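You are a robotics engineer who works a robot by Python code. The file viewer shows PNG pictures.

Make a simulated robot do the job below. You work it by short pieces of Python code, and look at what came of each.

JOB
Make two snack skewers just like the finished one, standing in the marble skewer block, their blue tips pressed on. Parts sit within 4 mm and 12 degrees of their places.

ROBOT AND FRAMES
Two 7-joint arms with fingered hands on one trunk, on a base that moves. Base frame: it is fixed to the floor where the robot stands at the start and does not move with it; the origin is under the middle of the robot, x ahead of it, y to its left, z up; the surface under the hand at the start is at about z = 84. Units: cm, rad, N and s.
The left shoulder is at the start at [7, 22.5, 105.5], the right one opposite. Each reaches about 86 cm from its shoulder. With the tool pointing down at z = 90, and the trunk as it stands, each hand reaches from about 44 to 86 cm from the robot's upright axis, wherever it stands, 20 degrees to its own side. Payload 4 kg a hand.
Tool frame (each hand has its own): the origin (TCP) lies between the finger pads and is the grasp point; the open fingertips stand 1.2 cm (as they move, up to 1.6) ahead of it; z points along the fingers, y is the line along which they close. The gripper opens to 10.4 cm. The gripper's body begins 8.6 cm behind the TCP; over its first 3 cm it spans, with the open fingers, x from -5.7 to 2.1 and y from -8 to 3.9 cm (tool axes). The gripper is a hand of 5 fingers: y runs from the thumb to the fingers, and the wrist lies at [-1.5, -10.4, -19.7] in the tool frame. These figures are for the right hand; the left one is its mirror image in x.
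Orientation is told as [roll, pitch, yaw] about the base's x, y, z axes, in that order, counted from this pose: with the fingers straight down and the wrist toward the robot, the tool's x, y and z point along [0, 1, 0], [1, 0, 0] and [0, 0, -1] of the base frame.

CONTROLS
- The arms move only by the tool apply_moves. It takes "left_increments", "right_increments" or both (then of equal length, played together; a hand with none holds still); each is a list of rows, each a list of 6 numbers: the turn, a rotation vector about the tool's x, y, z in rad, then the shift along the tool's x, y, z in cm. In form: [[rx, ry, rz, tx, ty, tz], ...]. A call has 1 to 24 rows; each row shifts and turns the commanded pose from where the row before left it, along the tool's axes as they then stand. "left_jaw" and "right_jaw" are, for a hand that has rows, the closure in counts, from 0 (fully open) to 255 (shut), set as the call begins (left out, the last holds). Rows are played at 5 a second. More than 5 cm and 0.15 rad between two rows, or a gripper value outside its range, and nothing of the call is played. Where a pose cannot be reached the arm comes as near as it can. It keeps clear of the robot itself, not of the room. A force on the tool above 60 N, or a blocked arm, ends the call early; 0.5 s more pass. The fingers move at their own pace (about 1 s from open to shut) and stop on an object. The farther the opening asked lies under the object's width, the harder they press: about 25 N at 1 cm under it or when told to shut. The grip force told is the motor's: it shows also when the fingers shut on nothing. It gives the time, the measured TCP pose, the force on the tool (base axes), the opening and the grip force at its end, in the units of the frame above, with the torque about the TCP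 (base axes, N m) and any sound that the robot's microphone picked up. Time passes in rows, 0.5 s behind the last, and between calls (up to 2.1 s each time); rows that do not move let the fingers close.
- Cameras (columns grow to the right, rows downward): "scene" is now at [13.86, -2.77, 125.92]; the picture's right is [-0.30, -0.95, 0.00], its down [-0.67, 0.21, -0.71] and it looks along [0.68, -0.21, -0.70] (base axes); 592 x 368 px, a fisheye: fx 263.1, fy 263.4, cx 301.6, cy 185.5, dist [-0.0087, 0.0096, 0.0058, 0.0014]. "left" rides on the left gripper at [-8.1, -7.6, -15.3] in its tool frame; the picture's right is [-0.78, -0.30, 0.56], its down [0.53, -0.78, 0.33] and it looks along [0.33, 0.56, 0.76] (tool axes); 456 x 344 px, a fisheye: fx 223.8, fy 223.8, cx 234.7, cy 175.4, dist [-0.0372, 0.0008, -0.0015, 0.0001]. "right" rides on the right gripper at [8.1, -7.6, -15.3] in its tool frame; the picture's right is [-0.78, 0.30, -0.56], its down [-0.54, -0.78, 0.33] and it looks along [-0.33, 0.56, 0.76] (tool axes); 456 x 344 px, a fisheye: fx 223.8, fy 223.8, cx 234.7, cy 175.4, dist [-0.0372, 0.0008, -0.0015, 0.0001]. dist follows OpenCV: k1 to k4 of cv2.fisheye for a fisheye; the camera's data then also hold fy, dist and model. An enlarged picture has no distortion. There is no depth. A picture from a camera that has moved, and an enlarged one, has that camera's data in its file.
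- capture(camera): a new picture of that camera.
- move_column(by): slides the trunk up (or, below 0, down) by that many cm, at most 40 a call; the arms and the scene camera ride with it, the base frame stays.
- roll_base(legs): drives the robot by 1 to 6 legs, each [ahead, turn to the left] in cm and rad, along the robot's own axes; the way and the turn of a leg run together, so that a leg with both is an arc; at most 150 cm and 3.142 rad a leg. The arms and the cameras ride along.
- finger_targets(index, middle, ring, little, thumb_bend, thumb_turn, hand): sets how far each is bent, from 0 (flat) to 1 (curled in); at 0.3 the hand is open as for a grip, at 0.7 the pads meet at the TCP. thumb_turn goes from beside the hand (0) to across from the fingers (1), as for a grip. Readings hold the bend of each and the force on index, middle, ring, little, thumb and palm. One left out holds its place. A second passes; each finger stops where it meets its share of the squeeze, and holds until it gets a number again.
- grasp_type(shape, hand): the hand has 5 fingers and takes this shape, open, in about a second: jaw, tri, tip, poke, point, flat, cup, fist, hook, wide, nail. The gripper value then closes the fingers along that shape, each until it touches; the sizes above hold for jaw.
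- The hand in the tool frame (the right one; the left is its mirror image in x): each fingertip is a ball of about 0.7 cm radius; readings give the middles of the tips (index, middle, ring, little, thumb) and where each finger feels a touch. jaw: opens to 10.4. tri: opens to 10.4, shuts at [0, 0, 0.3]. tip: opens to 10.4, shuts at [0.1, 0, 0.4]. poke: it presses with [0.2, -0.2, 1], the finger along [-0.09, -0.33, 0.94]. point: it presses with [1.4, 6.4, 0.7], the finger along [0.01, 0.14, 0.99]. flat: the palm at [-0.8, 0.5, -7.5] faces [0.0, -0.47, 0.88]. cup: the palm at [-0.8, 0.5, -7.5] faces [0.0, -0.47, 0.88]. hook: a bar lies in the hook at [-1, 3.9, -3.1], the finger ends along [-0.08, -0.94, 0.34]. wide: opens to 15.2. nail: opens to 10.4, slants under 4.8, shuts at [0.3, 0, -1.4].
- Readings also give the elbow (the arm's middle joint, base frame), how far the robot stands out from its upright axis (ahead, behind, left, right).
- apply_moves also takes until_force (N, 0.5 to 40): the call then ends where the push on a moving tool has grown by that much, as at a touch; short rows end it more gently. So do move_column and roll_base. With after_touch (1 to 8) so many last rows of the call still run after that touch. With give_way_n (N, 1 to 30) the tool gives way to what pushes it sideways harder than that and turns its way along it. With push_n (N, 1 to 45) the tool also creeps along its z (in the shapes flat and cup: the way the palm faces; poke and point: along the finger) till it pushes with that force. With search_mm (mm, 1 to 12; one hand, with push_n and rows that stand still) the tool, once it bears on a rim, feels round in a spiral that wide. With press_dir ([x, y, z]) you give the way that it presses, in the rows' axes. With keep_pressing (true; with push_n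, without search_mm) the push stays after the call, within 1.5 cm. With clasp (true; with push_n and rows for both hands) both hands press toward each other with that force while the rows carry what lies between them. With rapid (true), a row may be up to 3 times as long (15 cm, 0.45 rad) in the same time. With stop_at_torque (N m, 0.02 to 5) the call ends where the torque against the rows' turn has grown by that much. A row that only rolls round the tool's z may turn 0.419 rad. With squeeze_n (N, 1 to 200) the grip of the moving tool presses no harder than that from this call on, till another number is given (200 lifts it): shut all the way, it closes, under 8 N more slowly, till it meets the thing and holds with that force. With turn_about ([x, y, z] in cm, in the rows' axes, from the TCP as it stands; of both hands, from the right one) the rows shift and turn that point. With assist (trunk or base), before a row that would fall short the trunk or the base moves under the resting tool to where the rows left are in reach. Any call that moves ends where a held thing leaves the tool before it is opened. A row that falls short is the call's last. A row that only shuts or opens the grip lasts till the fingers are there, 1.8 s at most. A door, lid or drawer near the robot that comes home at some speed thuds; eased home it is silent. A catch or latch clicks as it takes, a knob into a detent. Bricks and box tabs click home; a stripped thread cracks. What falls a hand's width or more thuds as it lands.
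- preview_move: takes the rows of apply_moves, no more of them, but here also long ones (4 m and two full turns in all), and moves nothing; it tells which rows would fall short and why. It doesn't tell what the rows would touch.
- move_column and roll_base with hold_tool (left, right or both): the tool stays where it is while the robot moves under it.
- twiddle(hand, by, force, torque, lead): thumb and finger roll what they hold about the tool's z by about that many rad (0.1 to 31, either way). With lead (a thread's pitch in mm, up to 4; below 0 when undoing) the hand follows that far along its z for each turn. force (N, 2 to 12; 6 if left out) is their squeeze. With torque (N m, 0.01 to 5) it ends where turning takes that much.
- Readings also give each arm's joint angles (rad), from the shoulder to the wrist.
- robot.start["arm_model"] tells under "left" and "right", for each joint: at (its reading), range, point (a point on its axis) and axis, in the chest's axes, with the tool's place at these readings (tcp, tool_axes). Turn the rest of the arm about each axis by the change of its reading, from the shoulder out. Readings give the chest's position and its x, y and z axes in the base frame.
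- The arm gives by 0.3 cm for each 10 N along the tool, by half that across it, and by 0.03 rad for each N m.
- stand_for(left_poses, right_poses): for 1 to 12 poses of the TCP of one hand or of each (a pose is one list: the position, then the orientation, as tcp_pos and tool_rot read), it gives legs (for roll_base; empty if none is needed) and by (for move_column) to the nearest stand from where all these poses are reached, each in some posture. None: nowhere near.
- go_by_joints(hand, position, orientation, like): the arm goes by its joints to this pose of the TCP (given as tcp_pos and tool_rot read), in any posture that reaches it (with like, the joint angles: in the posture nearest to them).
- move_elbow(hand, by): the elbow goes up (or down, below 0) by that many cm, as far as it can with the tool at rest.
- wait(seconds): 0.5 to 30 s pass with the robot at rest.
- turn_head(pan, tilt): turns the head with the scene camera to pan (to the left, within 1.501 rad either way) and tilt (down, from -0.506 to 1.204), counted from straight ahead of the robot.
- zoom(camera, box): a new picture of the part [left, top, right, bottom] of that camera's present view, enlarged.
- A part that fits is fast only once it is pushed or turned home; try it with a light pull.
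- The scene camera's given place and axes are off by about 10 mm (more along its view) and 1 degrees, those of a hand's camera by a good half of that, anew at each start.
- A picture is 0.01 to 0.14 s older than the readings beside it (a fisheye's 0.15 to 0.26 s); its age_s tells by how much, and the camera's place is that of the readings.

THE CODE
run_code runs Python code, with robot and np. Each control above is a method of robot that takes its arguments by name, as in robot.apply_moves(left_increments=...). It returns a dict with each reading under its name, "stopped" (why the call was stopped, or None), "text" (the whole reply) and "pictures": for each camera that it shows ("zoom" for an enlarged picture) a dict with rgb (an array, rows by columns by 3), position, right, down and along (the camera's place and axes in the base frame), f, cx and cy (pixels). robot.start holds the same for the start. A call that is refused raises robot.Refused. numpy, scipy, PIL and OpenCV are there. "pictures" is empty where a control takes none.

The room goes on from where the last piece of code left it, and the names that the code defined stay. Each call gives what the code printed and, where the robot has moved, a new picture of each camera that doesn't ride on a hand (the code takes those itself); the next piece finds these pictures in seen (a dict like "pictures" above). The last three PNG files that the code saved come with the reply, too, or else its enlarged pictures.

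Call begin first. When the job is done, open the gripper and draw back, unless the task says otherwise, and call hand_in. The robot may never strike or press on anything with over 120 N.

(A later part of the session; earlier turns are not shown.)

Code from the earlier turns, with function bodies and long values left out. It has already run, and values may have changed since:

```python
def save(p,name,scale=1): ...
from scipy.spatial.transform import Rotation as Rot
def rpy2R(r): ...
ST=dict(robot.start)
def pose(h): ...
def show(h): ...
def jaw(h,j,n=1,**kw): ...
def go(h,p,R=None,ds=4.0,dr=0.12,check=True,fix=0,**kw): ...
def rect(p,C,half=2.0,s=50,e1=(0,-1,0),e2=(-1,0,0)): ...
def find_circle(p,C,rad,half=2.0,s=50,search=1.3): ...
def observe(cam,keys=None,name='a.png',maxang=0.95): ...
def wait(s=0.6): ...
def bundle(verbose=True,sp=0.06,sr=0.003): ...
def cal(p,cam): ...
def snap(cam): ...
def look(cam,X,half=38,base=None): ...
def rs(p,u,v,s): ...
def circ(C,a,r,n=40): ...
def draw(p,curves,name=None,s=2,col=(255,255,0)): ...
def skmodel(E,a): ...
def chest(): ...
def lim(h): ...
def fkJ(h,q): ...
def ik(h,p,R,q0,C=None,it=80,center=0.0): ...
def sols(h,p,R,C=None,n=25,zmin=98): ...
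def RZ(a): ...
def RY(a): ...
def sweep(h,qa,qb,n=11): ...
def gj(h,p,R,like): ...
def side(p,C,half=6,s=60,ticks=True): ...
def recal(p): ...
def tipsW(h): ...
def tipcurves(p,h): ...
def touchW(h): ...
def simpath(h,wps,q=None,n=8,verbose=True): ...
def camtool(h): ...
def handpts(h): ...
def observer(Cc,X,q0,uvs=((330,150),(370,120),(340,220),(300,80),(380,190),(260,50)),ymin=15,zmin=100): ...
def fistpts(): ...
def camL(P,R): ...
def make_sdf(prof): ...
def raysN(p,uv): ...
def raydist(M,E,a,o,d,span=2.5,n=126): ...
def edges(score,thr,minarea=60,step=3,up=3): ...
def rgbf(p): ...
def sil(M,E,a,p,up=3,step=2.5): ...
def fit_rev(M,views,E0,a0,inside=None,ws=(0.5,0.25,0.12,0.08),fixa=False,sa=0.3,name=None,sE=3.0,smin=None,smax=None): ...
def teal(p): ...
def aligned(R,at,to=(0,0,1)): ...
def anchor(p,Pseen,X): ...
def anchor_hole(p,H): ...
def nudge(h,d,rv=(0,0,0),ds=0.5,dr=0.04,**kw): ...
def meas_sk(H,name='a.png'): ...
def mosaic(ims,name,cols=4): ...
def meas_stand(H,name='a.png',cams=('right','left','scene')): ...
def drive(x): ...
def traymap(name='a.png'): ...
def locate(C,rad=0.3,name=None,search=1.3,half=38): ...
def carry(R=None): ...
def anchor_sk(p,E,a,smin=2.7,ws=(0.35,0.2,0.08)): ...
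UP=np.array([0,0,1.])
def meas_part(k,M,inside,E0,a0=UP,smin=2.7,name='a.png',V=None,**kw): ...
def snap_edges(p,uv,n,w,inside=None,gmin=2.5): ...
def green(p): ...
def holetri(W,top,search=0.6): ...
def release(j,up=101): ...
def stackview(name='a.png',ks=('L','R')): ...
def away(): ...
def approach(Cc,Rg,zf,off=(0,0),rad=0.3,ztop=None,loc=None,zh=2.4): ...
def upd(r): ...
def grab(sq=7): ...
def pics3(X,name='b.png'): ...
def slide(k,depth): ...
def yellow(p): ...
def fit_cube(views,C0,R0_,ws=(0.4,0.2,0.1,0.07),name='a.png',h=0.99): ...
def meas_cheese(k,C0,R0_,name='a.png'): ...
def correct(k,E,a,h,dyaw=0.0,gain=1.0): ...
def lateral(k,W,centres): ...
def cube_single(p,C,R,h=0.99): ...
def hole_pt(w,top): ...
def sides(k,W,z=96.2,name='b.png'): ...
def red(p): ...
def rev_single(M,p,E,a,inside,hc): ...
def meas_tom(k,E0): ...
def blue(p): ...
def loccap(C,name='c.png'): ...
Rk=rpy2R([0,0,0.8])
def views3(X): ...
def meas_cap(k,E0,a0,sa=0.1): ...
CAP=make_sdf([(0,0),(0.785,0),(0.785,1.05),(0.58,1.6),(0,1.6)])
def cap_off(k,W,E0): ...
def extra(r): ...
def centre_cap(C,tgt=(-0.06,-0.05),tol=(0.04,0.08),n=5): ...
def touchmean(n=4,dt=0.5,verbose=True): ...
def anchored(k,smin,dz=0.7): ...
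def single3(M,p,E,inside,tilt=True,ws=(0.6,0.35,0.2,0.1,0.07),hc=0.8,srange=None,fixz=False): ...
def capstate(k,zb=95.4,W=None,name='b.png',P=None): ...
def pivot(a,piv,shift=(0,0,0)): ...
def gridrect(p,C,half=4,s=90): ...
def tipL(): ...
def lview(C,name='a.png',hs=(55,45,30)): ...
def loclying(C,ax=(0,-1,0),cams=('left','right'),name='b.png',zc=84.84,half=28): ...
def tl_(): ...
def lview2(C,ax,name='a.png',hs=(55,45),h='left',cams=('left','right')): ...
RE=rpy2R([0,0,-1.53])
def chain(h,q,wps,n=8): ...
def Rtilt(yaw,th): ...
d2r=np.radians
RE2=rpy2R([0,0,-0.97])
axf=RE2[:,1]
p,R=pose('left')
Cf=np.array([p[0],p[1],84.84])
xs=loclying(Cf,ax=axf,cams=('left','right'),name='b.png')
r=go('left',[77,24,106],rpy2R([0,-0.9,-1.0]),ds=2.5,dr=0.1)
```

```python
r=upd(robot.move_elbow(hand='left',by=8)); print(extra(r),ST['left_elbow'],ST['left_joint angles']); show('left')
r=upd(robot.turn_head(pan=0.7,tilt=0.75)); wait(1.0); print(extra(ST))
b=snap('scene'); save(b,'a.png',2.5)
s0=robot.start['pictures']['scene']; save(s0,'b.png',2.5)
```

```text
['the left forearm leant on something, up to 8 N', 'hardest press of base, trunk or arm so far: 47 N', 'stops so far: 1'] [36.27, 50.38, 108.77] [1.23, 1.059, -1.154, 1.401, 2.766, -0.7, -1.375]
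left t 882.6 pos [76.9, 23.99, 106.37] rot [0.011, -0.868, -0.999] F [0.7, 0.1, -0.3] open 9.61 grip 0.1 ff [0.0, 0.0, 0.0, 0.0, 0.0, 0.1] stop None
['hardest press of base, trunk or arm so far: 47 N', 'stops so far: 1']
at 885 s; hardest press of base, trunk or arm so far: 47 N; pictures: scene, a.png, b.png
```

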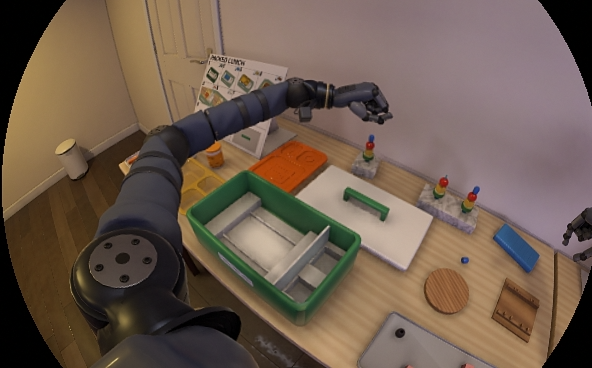

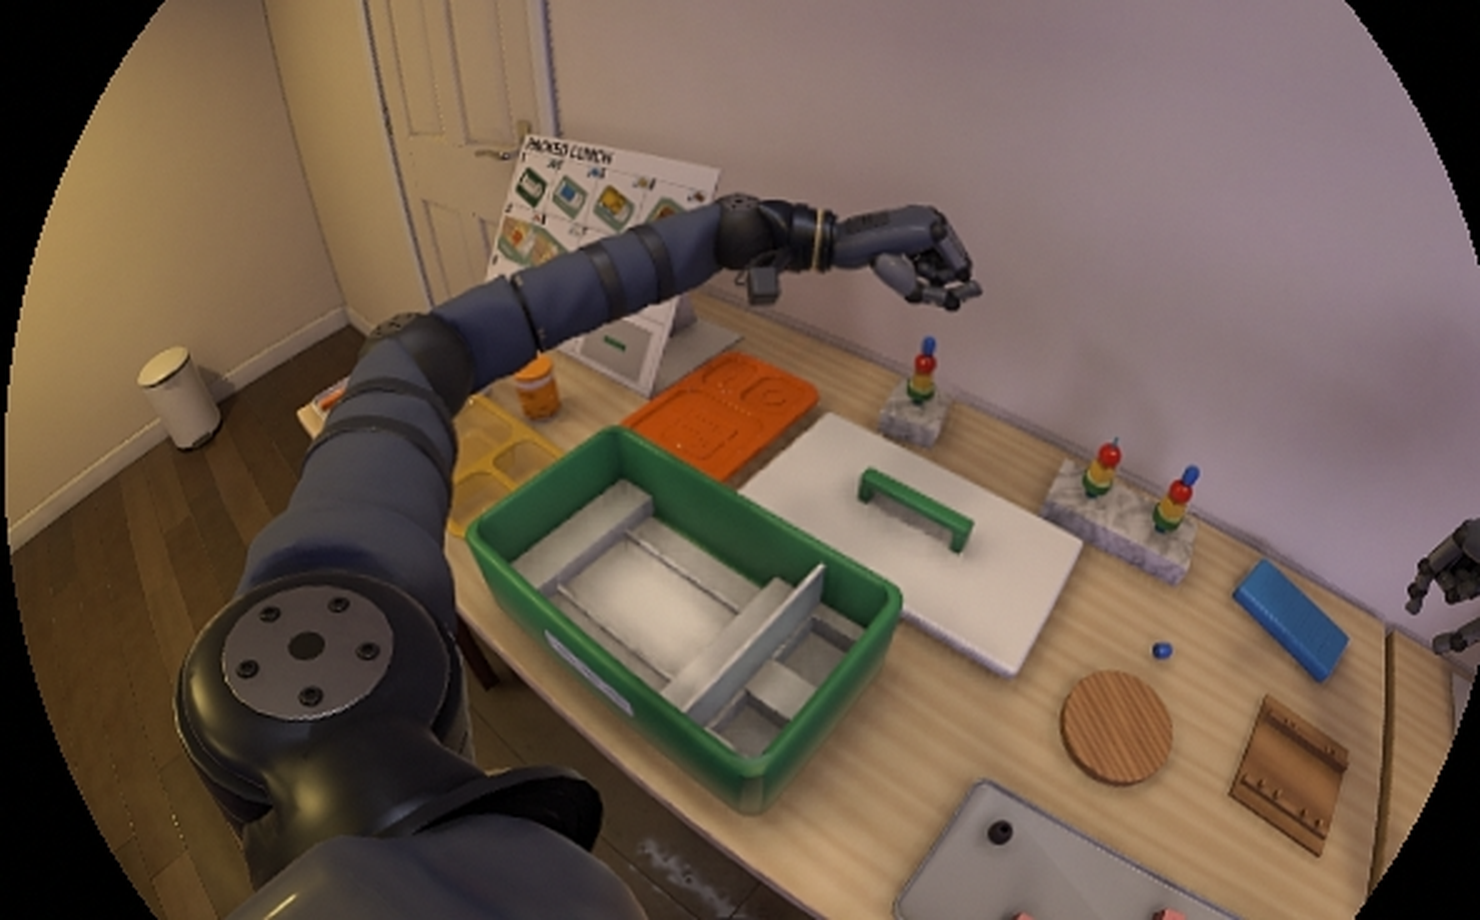

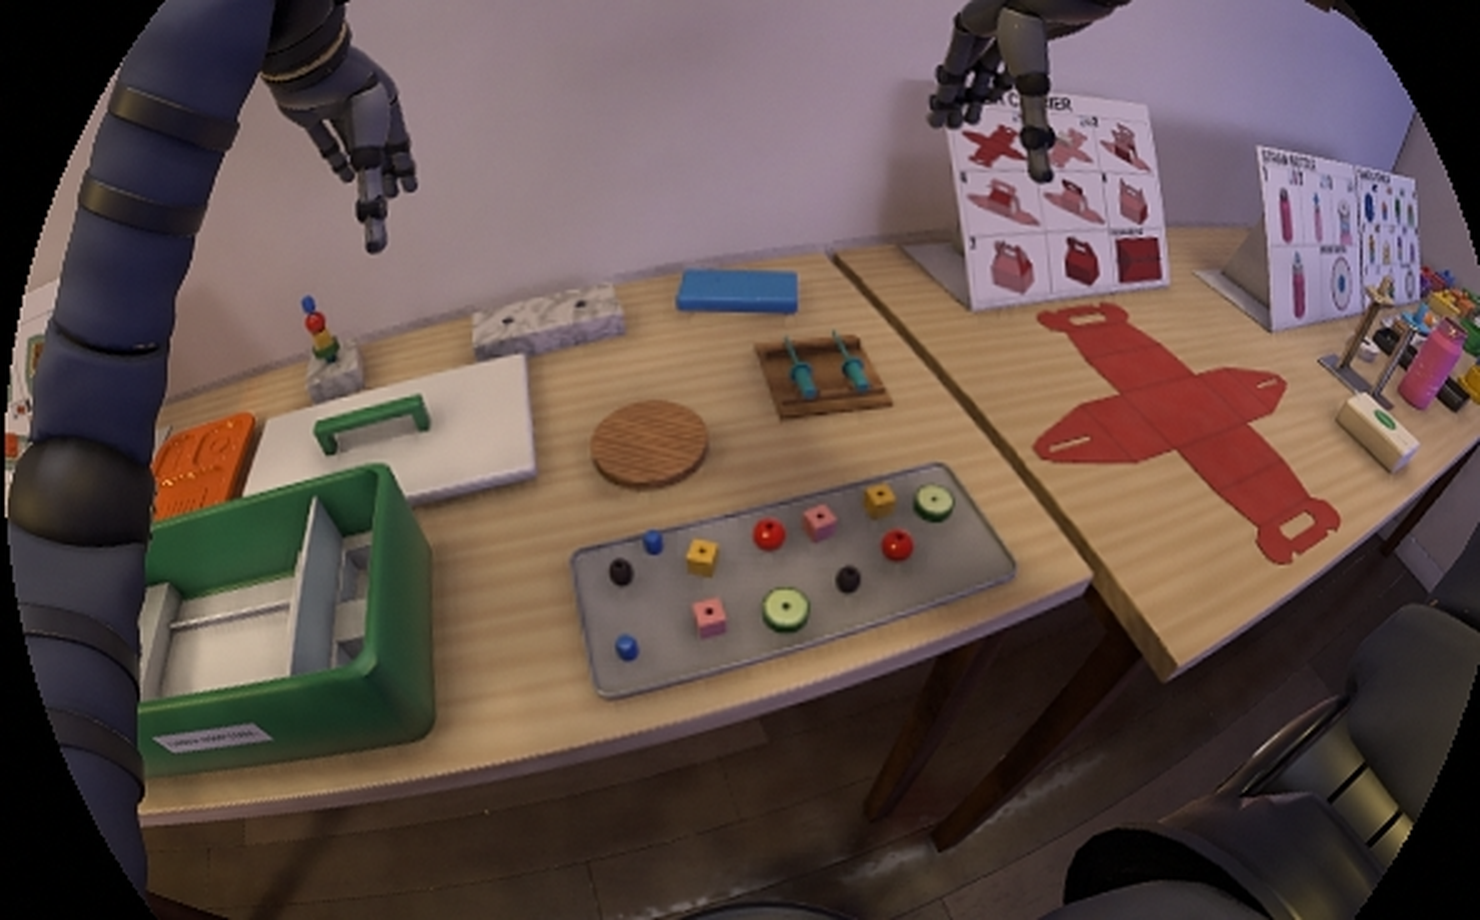

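```python
r=upd(robot.turn_head(pan=-0.2,tilt=0.75))
Cf=np.array([69.8,-8.24,84.84]); ya=d2r(-54.4); axf=np.array([np.cos(ya),np.sin(ya),0])
Rp=Rtilt(ya+np.pi/2,d2r(38)); pp=np.array([0.1,0,0.33])
r=jaw('right',185,n=2)
G=Cf+axf*0.1
r=go('right',[70,-12,96],Rp,ds=2.5,dr=0.08); print(extra(r),ST['right_elbow'])
r=go('right',G+[0,0,3.0]-Rp@pp,Rp,ds=0.8,until_force=3); wait(1.0); show('right'); print(extra(r),ST['right_elbow'],tipsW('right'))
xs=loclying(Cf,ax=axf,cams=('right',),name='b.png')
V=lview2(Cf,axf,hs=(55,40,40),h='right',cams=('right','left','scene'))
```

```text
['hardest press of base, trunk or arm so far: 47 N', 'stops so far: 1'] [42.62, -44.55, 105.95]
right t 894.5 pos [69.94, -8.61, 88.22] rot [0.665, 0.005, 0.619] F [-0.6, 0.1, 0.1] open 2.58 grip 0.1 ff [0.0, 0.1, 0.0, 0.0, 0.0, 0.0] stop None
['hardest press of base, trunk or arm so far: 47 N', 'stops so far: 1'] [42.87, -42.02, 102.34] [[ 71.475  -7.234  87.933]
 [ 71.69  -11.763  91.398]
 [ 72.525 -13.318  91.055]
 [ 73.07  -14.463  90.915]
 [ 68.058  -9.779  88.036]]
right centre [70.006 -8.201] yaw -53.6 127 146
at 894 s; hardest press of base, trunk or arm so far: 47 N; pictures: scene, b.png, a.png
```

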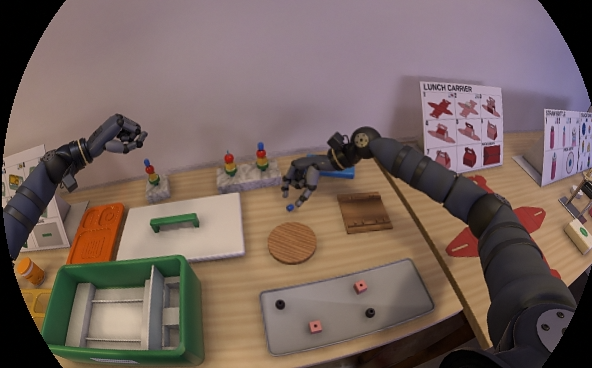

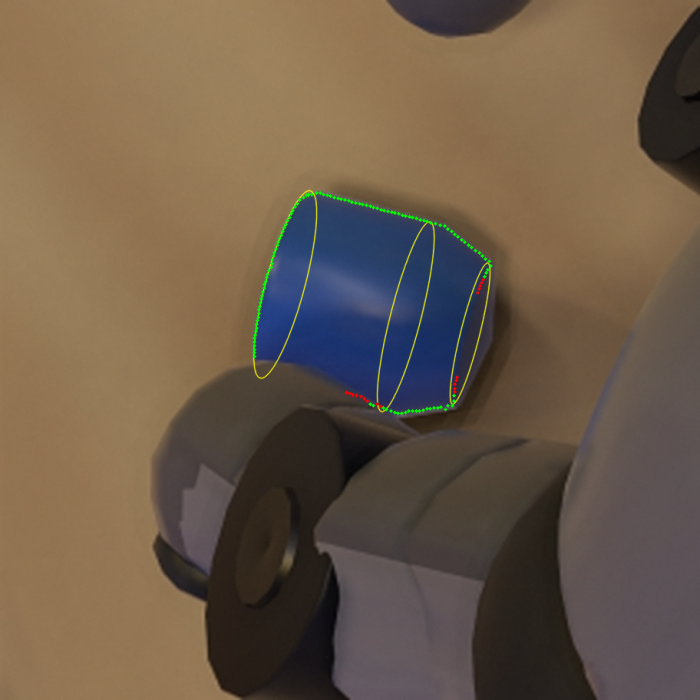

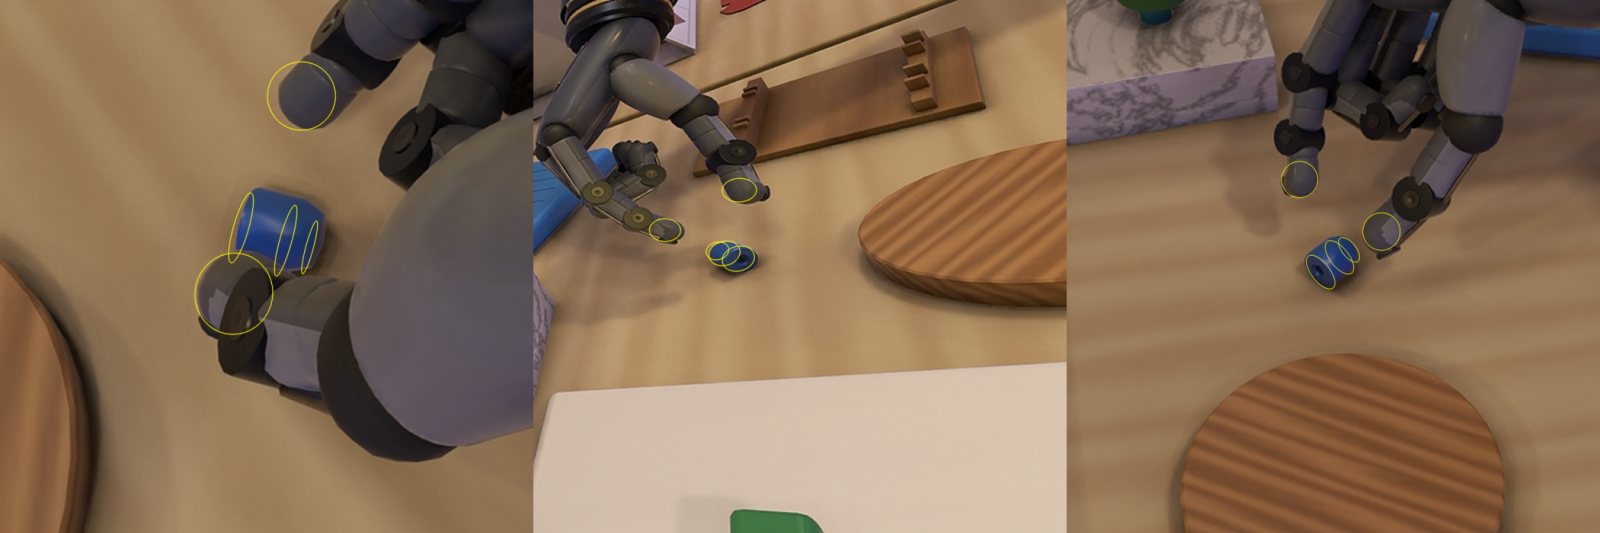

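```python
Cf=np.array([69.97,-8.2,84.84]); G=Cf+axf*0.08
p,R=pose('right'); m=p+R@pp; r=nudge('right',G-m+[0,0,1.0],ds=0.3,until_force=2); wait(1.0)
xs=loclying(Cf,ax=axf,cams=('right',),name='b.png'); Cf=np.r_[xs[0][:2],84.84]; G=Cf+axf*0.08
p,R=pose('right'); m=p+R@pp; print('off',G-m)
r=nudge('right',np.r_[(G-m)[:2],0],ds=0.1); r=nudge('right',[0,0,(G-m)[2]+0.02],ds=0.08,until_force=1.3); wait(1.0); show('right'); print(ST['right_mean force'],ST['right_touch'])
xs=loclying(Cf,ax=axf,cams=('right',),name='b.png'); Cf=np.r_[xs[0][:2],84.84]
p,R=pose('right'); m=p+R@pp; d=m-Cf; print('pinch rel: s',0.8+d@axf,'side',d@R[:,1],'dz',d[2])
V=lview2(Cf,axf,hs=(45,25,20),h='right',cams=('right','left','scene'))
```

```text
right centre [69.915 -8.185] yaw -53.3 148 167
off [ 0.027 -0.069 -0.932]
STOPPED stopped in row 11 (right hand): the force on the tool changed by as much as was asked; the commanded pose now lies on the row's line, as far along as the tool got
right t 901.7 pos [70.15, -8.57, 85.3] rot [0.664, 0.006, 0.62] F [0.4, -0.2, -0.7] open 2.93 grip 0.1 ff [0.0, 0.0, 0.0, 0.0, 0.0, 0.1] stop None
[0.14, 0.0, -0.07] None
right centre [69.866 -7.992] yaw -53.0 154 164
pinch rel: s 1.1530254323097306 side -0.10726735692168515 dz 0.26174472067202714
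at 902 s; hardest press of base, trunk or arm so far: 47 N; pictures: scene, b.png, a.png
```

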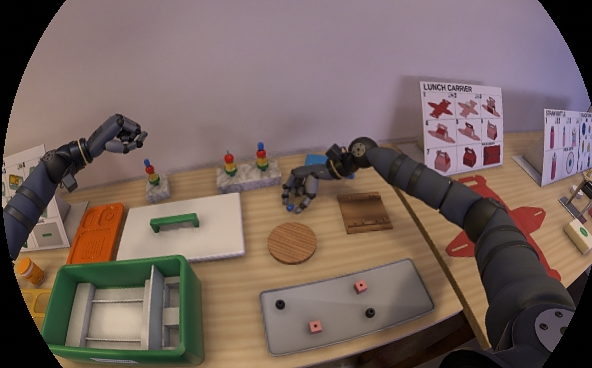

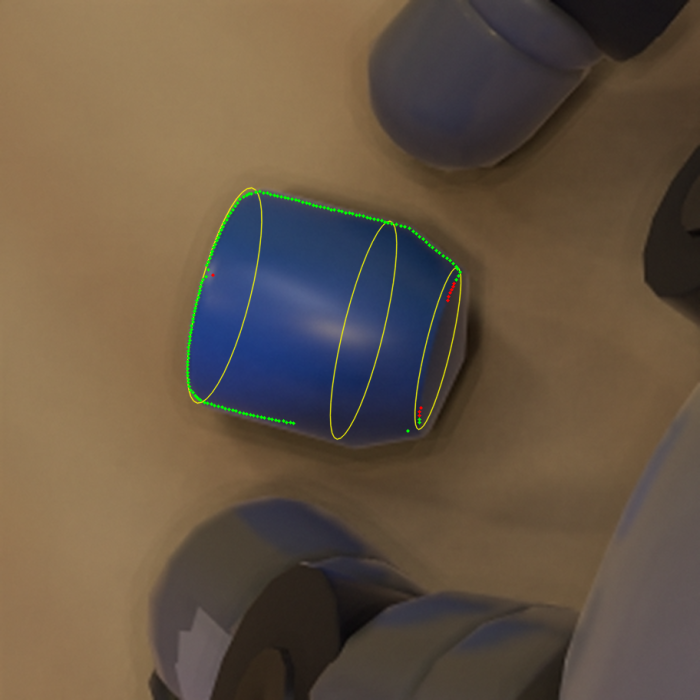

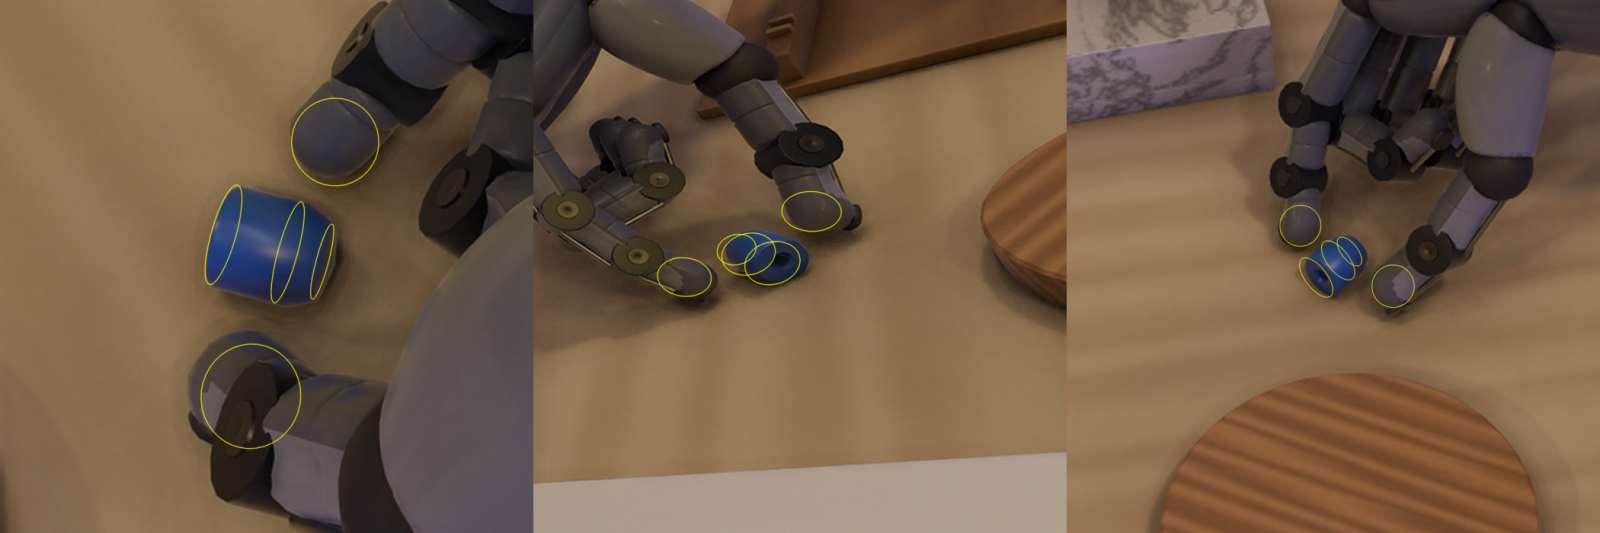

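```python
r=nudge('right',-axf*0.3+R[:,1]*0.08+[0,0,0.05],ds=0.1)
r=nudge('right',[0,0,-0.28],ds=0.05,until_force=2.2); wait(1.0); show('right'); print(ST['right_mean force'],ST['right_touch'])
xs=loclying(Cf,ax=axf,cams=('right',),name='b.png'); Cf=np.r_[xs[0][:2],84.84]
p,R=pose('right'); m=p+R@pp; d=m-Cf; print('pinch rel: s',0.8+d@axf,'side',d@R[:,1],'dz',d[2])
V=lview2(Cf,axf,hs=(45,25,20),h='right',cams=('right','left','scene'))
```

```text
STOPPED stopped in row 6 (right hand): the force on the tool changed by as much as was asked; the commanded pose now lies on the row's line, as far along as the tool got
right t 905.8 pos [70.04, -8.25, 85.22] rot [0.668, 0.006, 0.62] F [0.0, 0.3, 3.0] open 2.81 grip 0.0 ff [0.0, 0.0, 0.0, 0.1, 2.0, 0.1] stop None
[0.06, 0.29, 1.77] [None, None, None, None, [-0.61, -2.35, 1.18]]
right centre [69.895 -8.024] yaw -52.6 135 160
pinch rel: s 0.7848582842705281 side -0.015494981143080531 dz 0.1828747756883331
at 906 s; hardest press of base, trunk or arm so far: 47 N; pictures: scene, b.png, a.png
```

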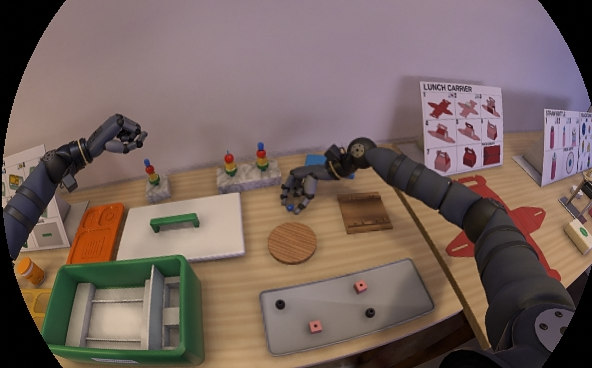

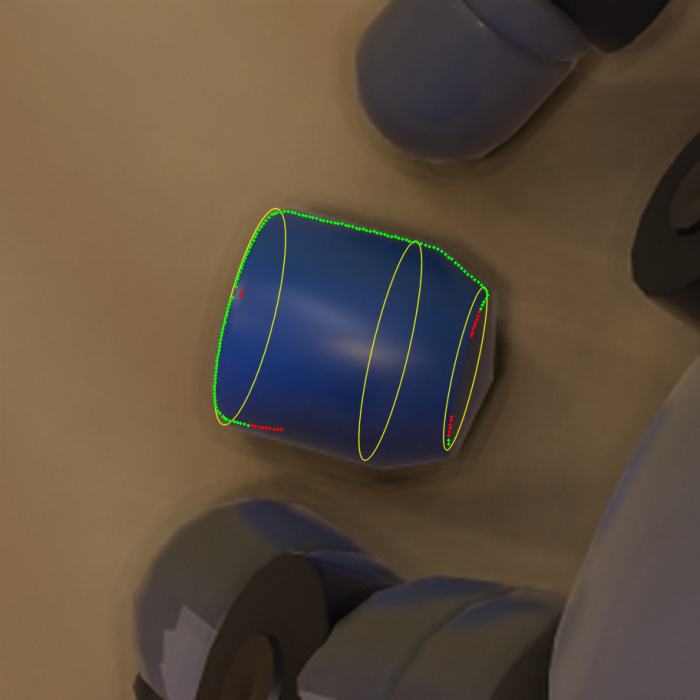

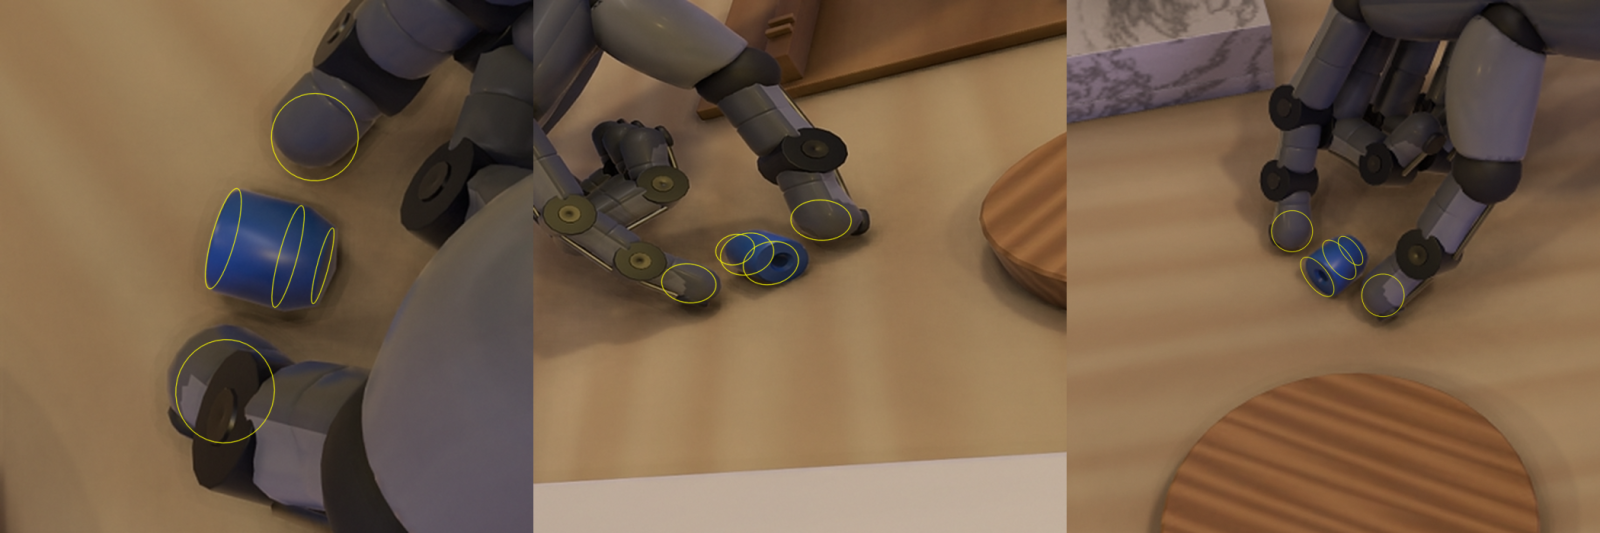

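```python
r=nudge('right',axf*0.1+[0,0,0.03],ds=0.1)
r=jaw('right',255,n=6,squeeze_n=5); wait(0.6); show('right'); print(ST['right_touch'],ST['right_mean force'])
r=nudge('right',[0,0,1.5],ds=0.3); wait(0.8); show('right'); print(ST['right_touch'],ST['right_fingertips'][0],ST['right_fingertips'][4])
p,R=pose('right'); V=lview2(Cf+[0,0,1.5],axf,hs=(45,25,20),h='right',cams=('right','left','scene'))
```

```text
right t 909.1 pos [70.1, -8.38, 85.23] rot [0.666, 0.004, 0.62] F [0.3, 0.7, -0.7] open 1.33 grip 2.9 ff [2.7, 0.0, 0.0, 0.0, 3.2, 0.0] stop None
[[0.04, 0.74, 0.47], None, None, None, [-0.07, -0.87, 0.39]] [-0.17, -0.15, 0.48]
right t 911.3 pos [70.21, -8.33, 86.73] rot [0.666, 0.004, 0.62] F [-1.6, -0.3, -0.4] open 1.33 grip 2.6 ff [2.6, 0.0, 0.0, 0.1, 2.8, 0.0] stop None
[[0.0, 0.69, 0.34], None, None, None, [0.06, -0.84, 0.33]] [0.15, 1.23, 0.41] [0.0, -1.42, 0.25]
at 911 s; hardest press of base, trunk or arm so far: 47 N; pictures: scene, a.png
```

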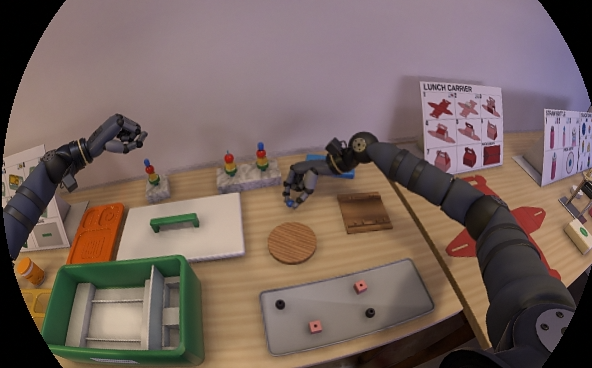

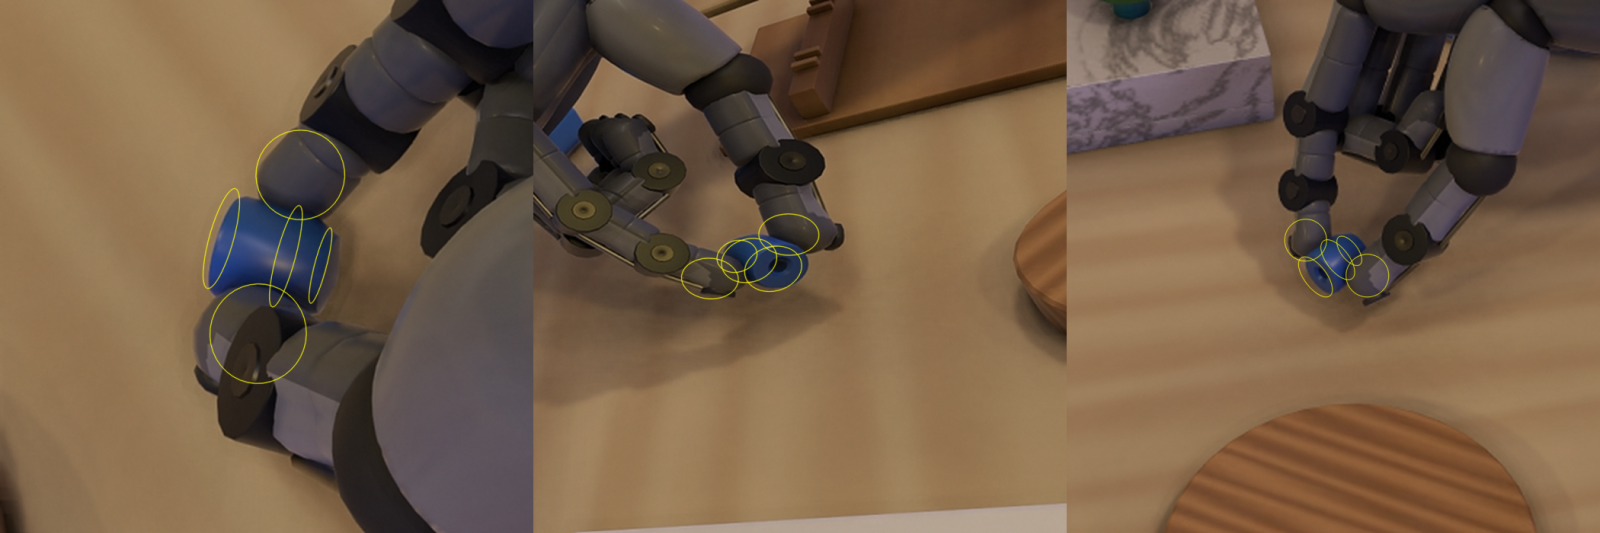

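```python
Rq=Rtilt(1.5,d2r(-50))
r=go('right',[70,-8.3,88.0],Rp,ds=0.7)
r=go('right',[70,-8.3,88.0],Rq,dr=0.09); print(extra(r)); show('right'); print(ST['right_elbow'],ST['right_touch'])
r=go('right',[70,-8.3,86.6],Rq,ds=0.4,until_force=2.5); wait(0.8); show('right'); print(extra(r),ST['right_touch'])
p,R=pose('right'); m=p+R@pp
W=[look('right',m,half=40),look('left',m,half=20),look('scene',m,half=16)]
E,a,q=fit_rev(CAP,W,m-[0,0,0.9],UP,blue,name='a.png'); print(E,a,q,m)
save(snap('right'),'b.png',2)
```

```text
['hardest press of base, trunk or arm so far: 47 N', 'stops so far: 1']
right t 916.6 pos [70.06, -8.31, 88.02] rot [-0.88, -0.007, 1.506] F [-0.8, 0.5, 0.2] open 1.33 grip 3.3 ff [2.5, 0.1, 0.0, 0.1, 2.7, 0.0] stop None
[40.12, -45.17, 102.69] [[-0.08, 0.63, 0.34], None, None, None, [0.07, -0.84, 0.34]]
right t 918.6 pos [70.06, -8.42, 86.59] rot [-0.868, 0.0, 1.499] F [-0.7, 0.5, -0.5] open 1.33 grip 2.4 ff [2.5, 0.0, 0.1, 0.1, 2.5, 0.1] stop None
['hardest press of base, trunk or arm so far: 47 N', 'stops so far: 1'] [[-0.08, 0.65, 0.38], None, None, None, [-0.12, -0.76, 0.46]]
[70.332 -8.601 85.536] [ 0.013 -0.086  0.996] [(107, 122, -0.006), (15, 24, -0.033), (0, 0, None)] [70.247 -8.433 86.3  ]
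at 919 s; hardest press of base, trunk or arm so far: 47 N; pictures: scene, a.png, b.png
```

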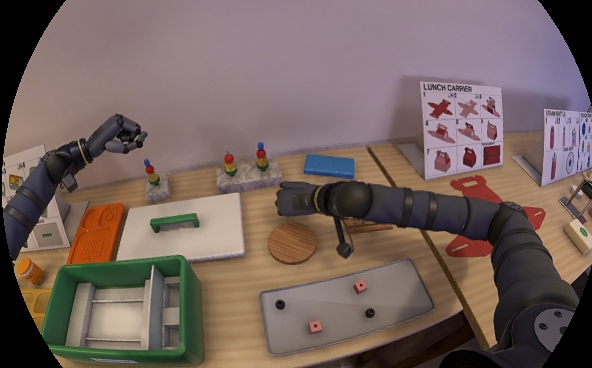

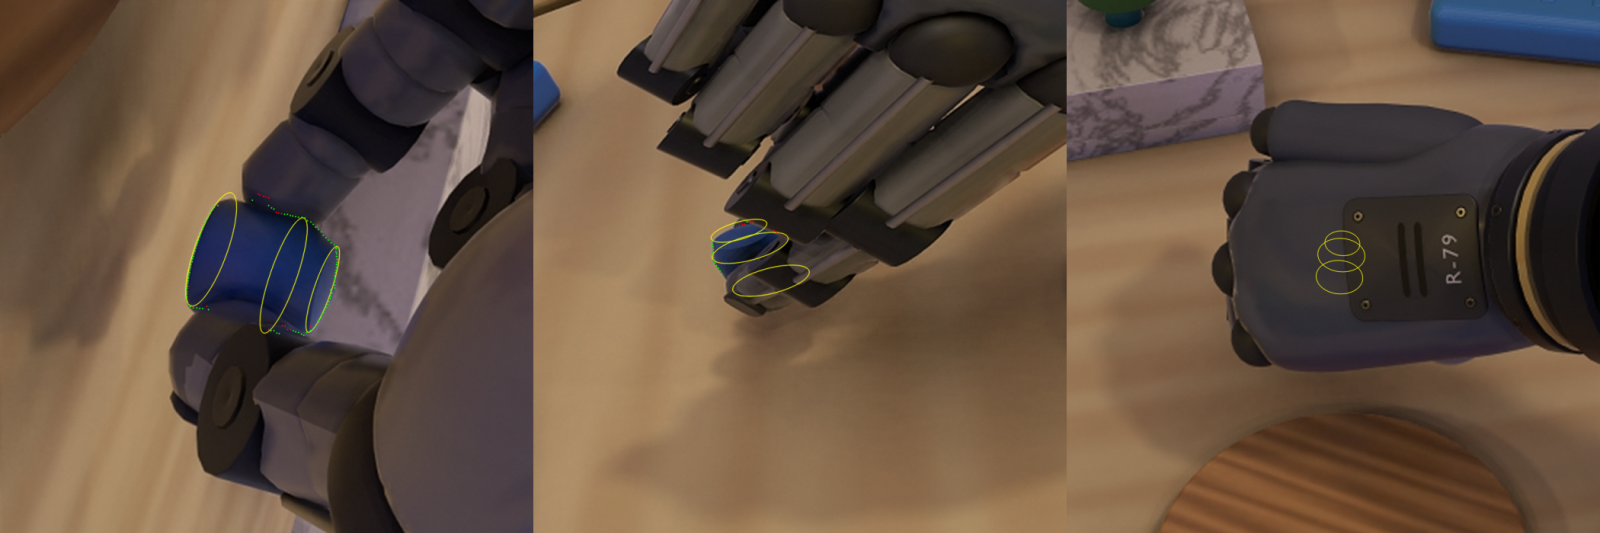

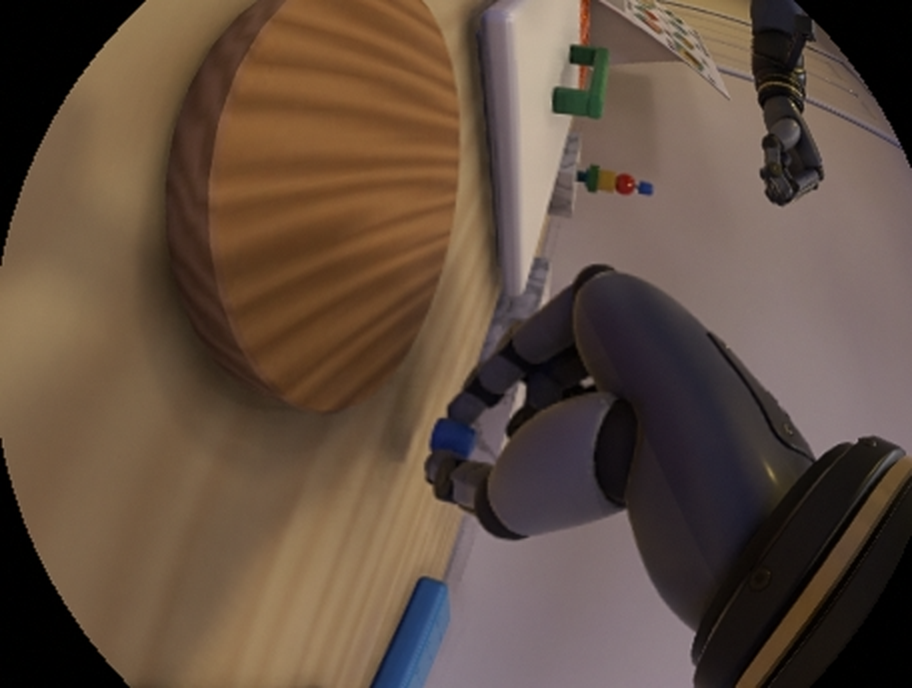

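```python
r=nudge('right',[0,0,-0.8],ds=0.2,until_force=2)
r=nudge('right',[0,0,-0.9],ds=0.05,until_force=1.6); wait(0.6); show('right'); print(extra(r),ST['right_touch'],ST['right_mean force'])
p,R=pose('right'); m=p+R@pp
W=[look('right',m,half=40)]
E,a,q=fit_rev(CAP,W,m+[0.1,-0.15,-0.8],a,blue,name='a.png',sE=[0.05,3,3]); print(E,a,q,m)
```

```text
STOPPED stopped in row 17 (right hand): the force on the tool changed by as much as was asked; the commanded pose now lies on the row's line, as far along as the tool got
right t 924.4 pos [70.0, -8.32, 85.04] rot [-0.869, -0.002, 1.499] F [-0.6, -0.1, -0.2] open 1.33 grip 2.8 ff [2.7, 0.0, 0.1, 0.0, 2.4, 0.1] stop None
['hardest press of base, trunk or arm so far: 47 N', 'stops so far: 1', "stopped in row 17 (right hand): the force on the tool changed by as much as was asked; the commanded pose now lies on the row's line, as far along as the tool got"] [[0.03, 0.78, 0.4], None, None, None, [-0.13, -0.8, 0.44]] [-0.2, 0.0, 0.95]
[70.565 -8.461 84.037] [-0.056 -0.05   0.997] [(113, 123, -0.001)] [70.187 -8.333 84.751]
at 924 s; hardest press of base, trunk or arm so far: 47 N; pictures: scene, a.png
```

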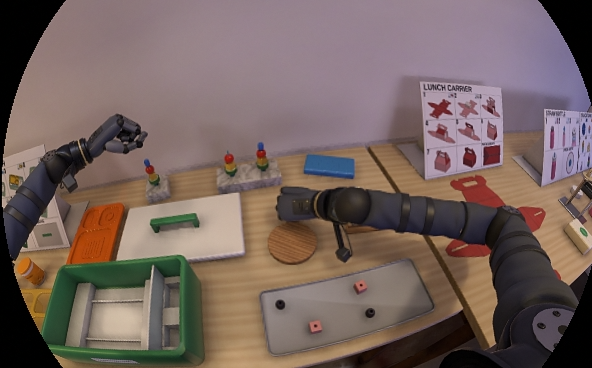

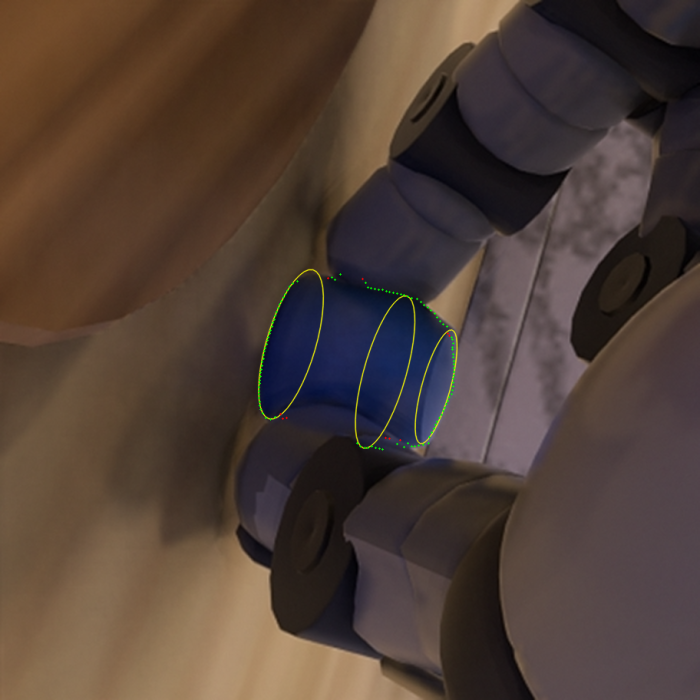

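```python
r=jaw('right',205,n=3); r=jaw('right',180,n=3); wait(0.8); show('right')
p,R=pose('right'); m=p+R@pp
B=look('right',m,half=45); save(B,'b.png',1.5)
r=nudge('right',[-0.8,0,3.0],ds=0.5,until_force=2.5); wait(0.6)
r=go('right',[69.5,-8.3,92],Rq,ds=1)
r=go('right',[70.3,-8.4,92],Rk,dr=0.09); print(extra(r),ST['right_elbow']); 
r=go('right',[70.3,-8.4,88.5],Rk,ds=0.7); wait(1.0); show('right')
def loccapT(C,name='c.png'):
    V=[look('right',C,half=38)]
    E,a,q=fit_rev(CAP,V,[C[0],C[1],84.07],UP,blue,fixa=True,sE=[3,3,0.002],name=name); print('cap',E,q); return E+[0,0,1.6]
Cc=loccapT(np.array([70.4,-8.4,85.2]))
```

```text
right t 927.9 pos [70.01, -8.33, 85.04] rot [-0.868, 0.0, 1.499] F [0.0, -0.4, 0.8] open 3.09 grip 0.1 ff [0.0, 0.1, 0.0, 0.0, 0.6, 0.0] stop None
['hardest press of base, trunk or arm so far: 47 N', 'stops so far: 1'] [45.14, -40.91, 105.53]
right t 937.2 pos [70.27, -8.65, 88.49] rot [-0.001, 0.0, 0.803] F [0.6, 0.0, -0.4] open 3.1 grip 0.1 ff [0.0, 0.1, 0.0, 0.0, 0.0, 0.0] stop None
cap [70.68  -8.453 84.07 ] [(108, 116, 0.003)]
at 937 s; hardest press of base, trunk or arm so far: 47 N; pictures: scene, b.png, c.png
```

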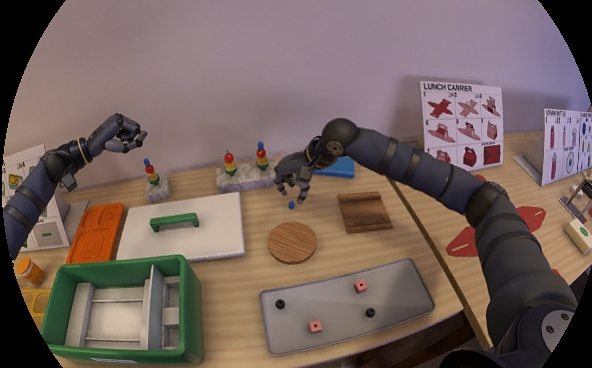

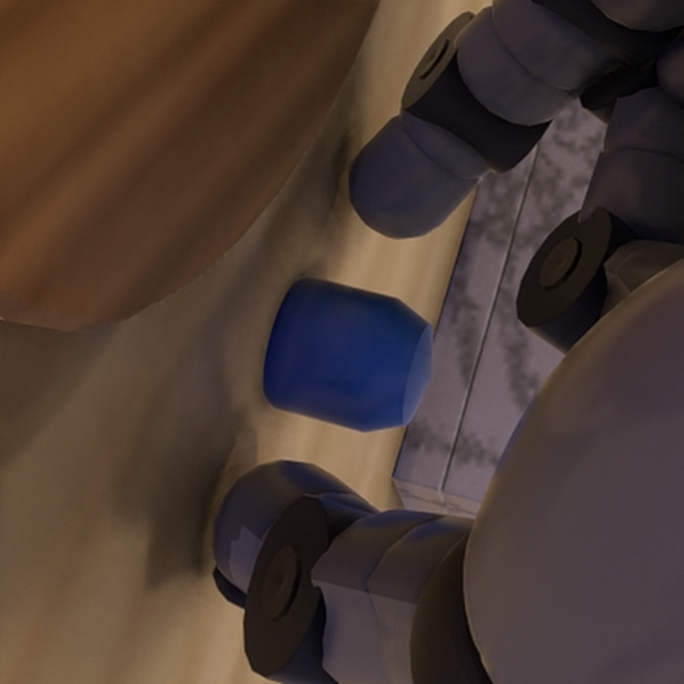

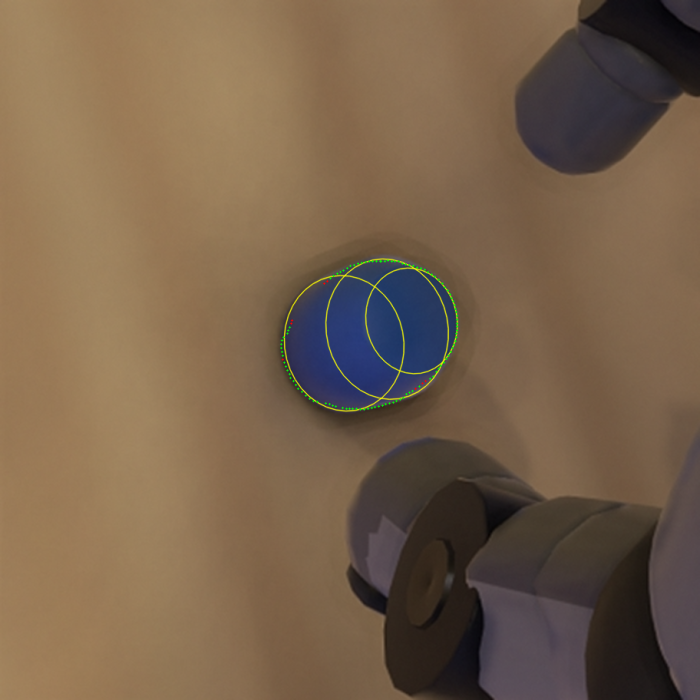

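```python
r=go('right',[70.3,-8.4,100],Rk,ds=2); r=go('right',[79,3,103],Rk,ds=2.5); wait(1.0); print(extra(r),ST['right_elbow'])
res={}
for nm,C0,y0,cams in (('L',np.array([83.08,6.2,90.75]),45,('left','scene','right')),('R',np.array([83.43,-2.87,90.75]),31,('left','scene','right')),('S',np.array([83.76,29.7,90.75]),31,('scene','right'))):
    V=[look(c,C0,half={'left':22,'scene':14,'right':28}[c]) for c in cams]
    ys=[]
    for v in V:
        C,Rc=fit_cube([v],C0,RZ(d2r(y0)),name='t.png'); ys.append(np.degrees(Rot.from_matrix(Rc).as_euler('xyz')).round(1))
    C,Rc=fit_cube(V,C0,RZ(d2r(y0)),name=nm+'.png'); print(nm,C,np.degrees(Rot.from_matrix(Rc).as_euler('xyz')).round(1),ys)
```

```text
['hardest press of base, trunk or arm so far: 47 N', 'stops so far: 1'] [51.58, -26.27, 113.01]
  cube fit 100 116 -0.0009434767568294062
  cube fit 71 73 -0.001003840504625493
  cube fit 105 109 0.00011887034149394868
  cube fit 173 235 0.0010655933394258233
L [83.04   6.1   90.783] [-9.2  0.5 43.6] [array([-15.7,   1.6,  42.3]), array([-1. , -0. , 43.9]), array([-0.9, -0.5, 45.3])]
  cube fit 87 98 0.00012992320515189232
  cube fit 59 67 -0.00018560900612209078
  cube fit 60 61 1.4183211479129501e-05
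  cube fit 144 181 -0.002386568627511965
R [83.494 -2.78  90.788] [-6.8 -6.3 40.4] [array([-20. ,   0.6,  33.3]), array([-1.6, -2.3, 36. ]), array([-4.5, -2.6, 33.5])]
  cube fit 87 93 -0.0006739794157124274
  cube fit 69 79 -0.0024349276097756683
  cube fit 129 152 -0.0010651923436731468
S [84.003 29.826 90.854] [ 0.3 -8.7 31.9] [array([ 0.8, 31. , 32.7]), array([-0.7,  1.1, 32.1])]
at 941 s; hardest press of base, trunk or arm so far: 47 N; pictures: scene, R.png, t.png, S.png
```

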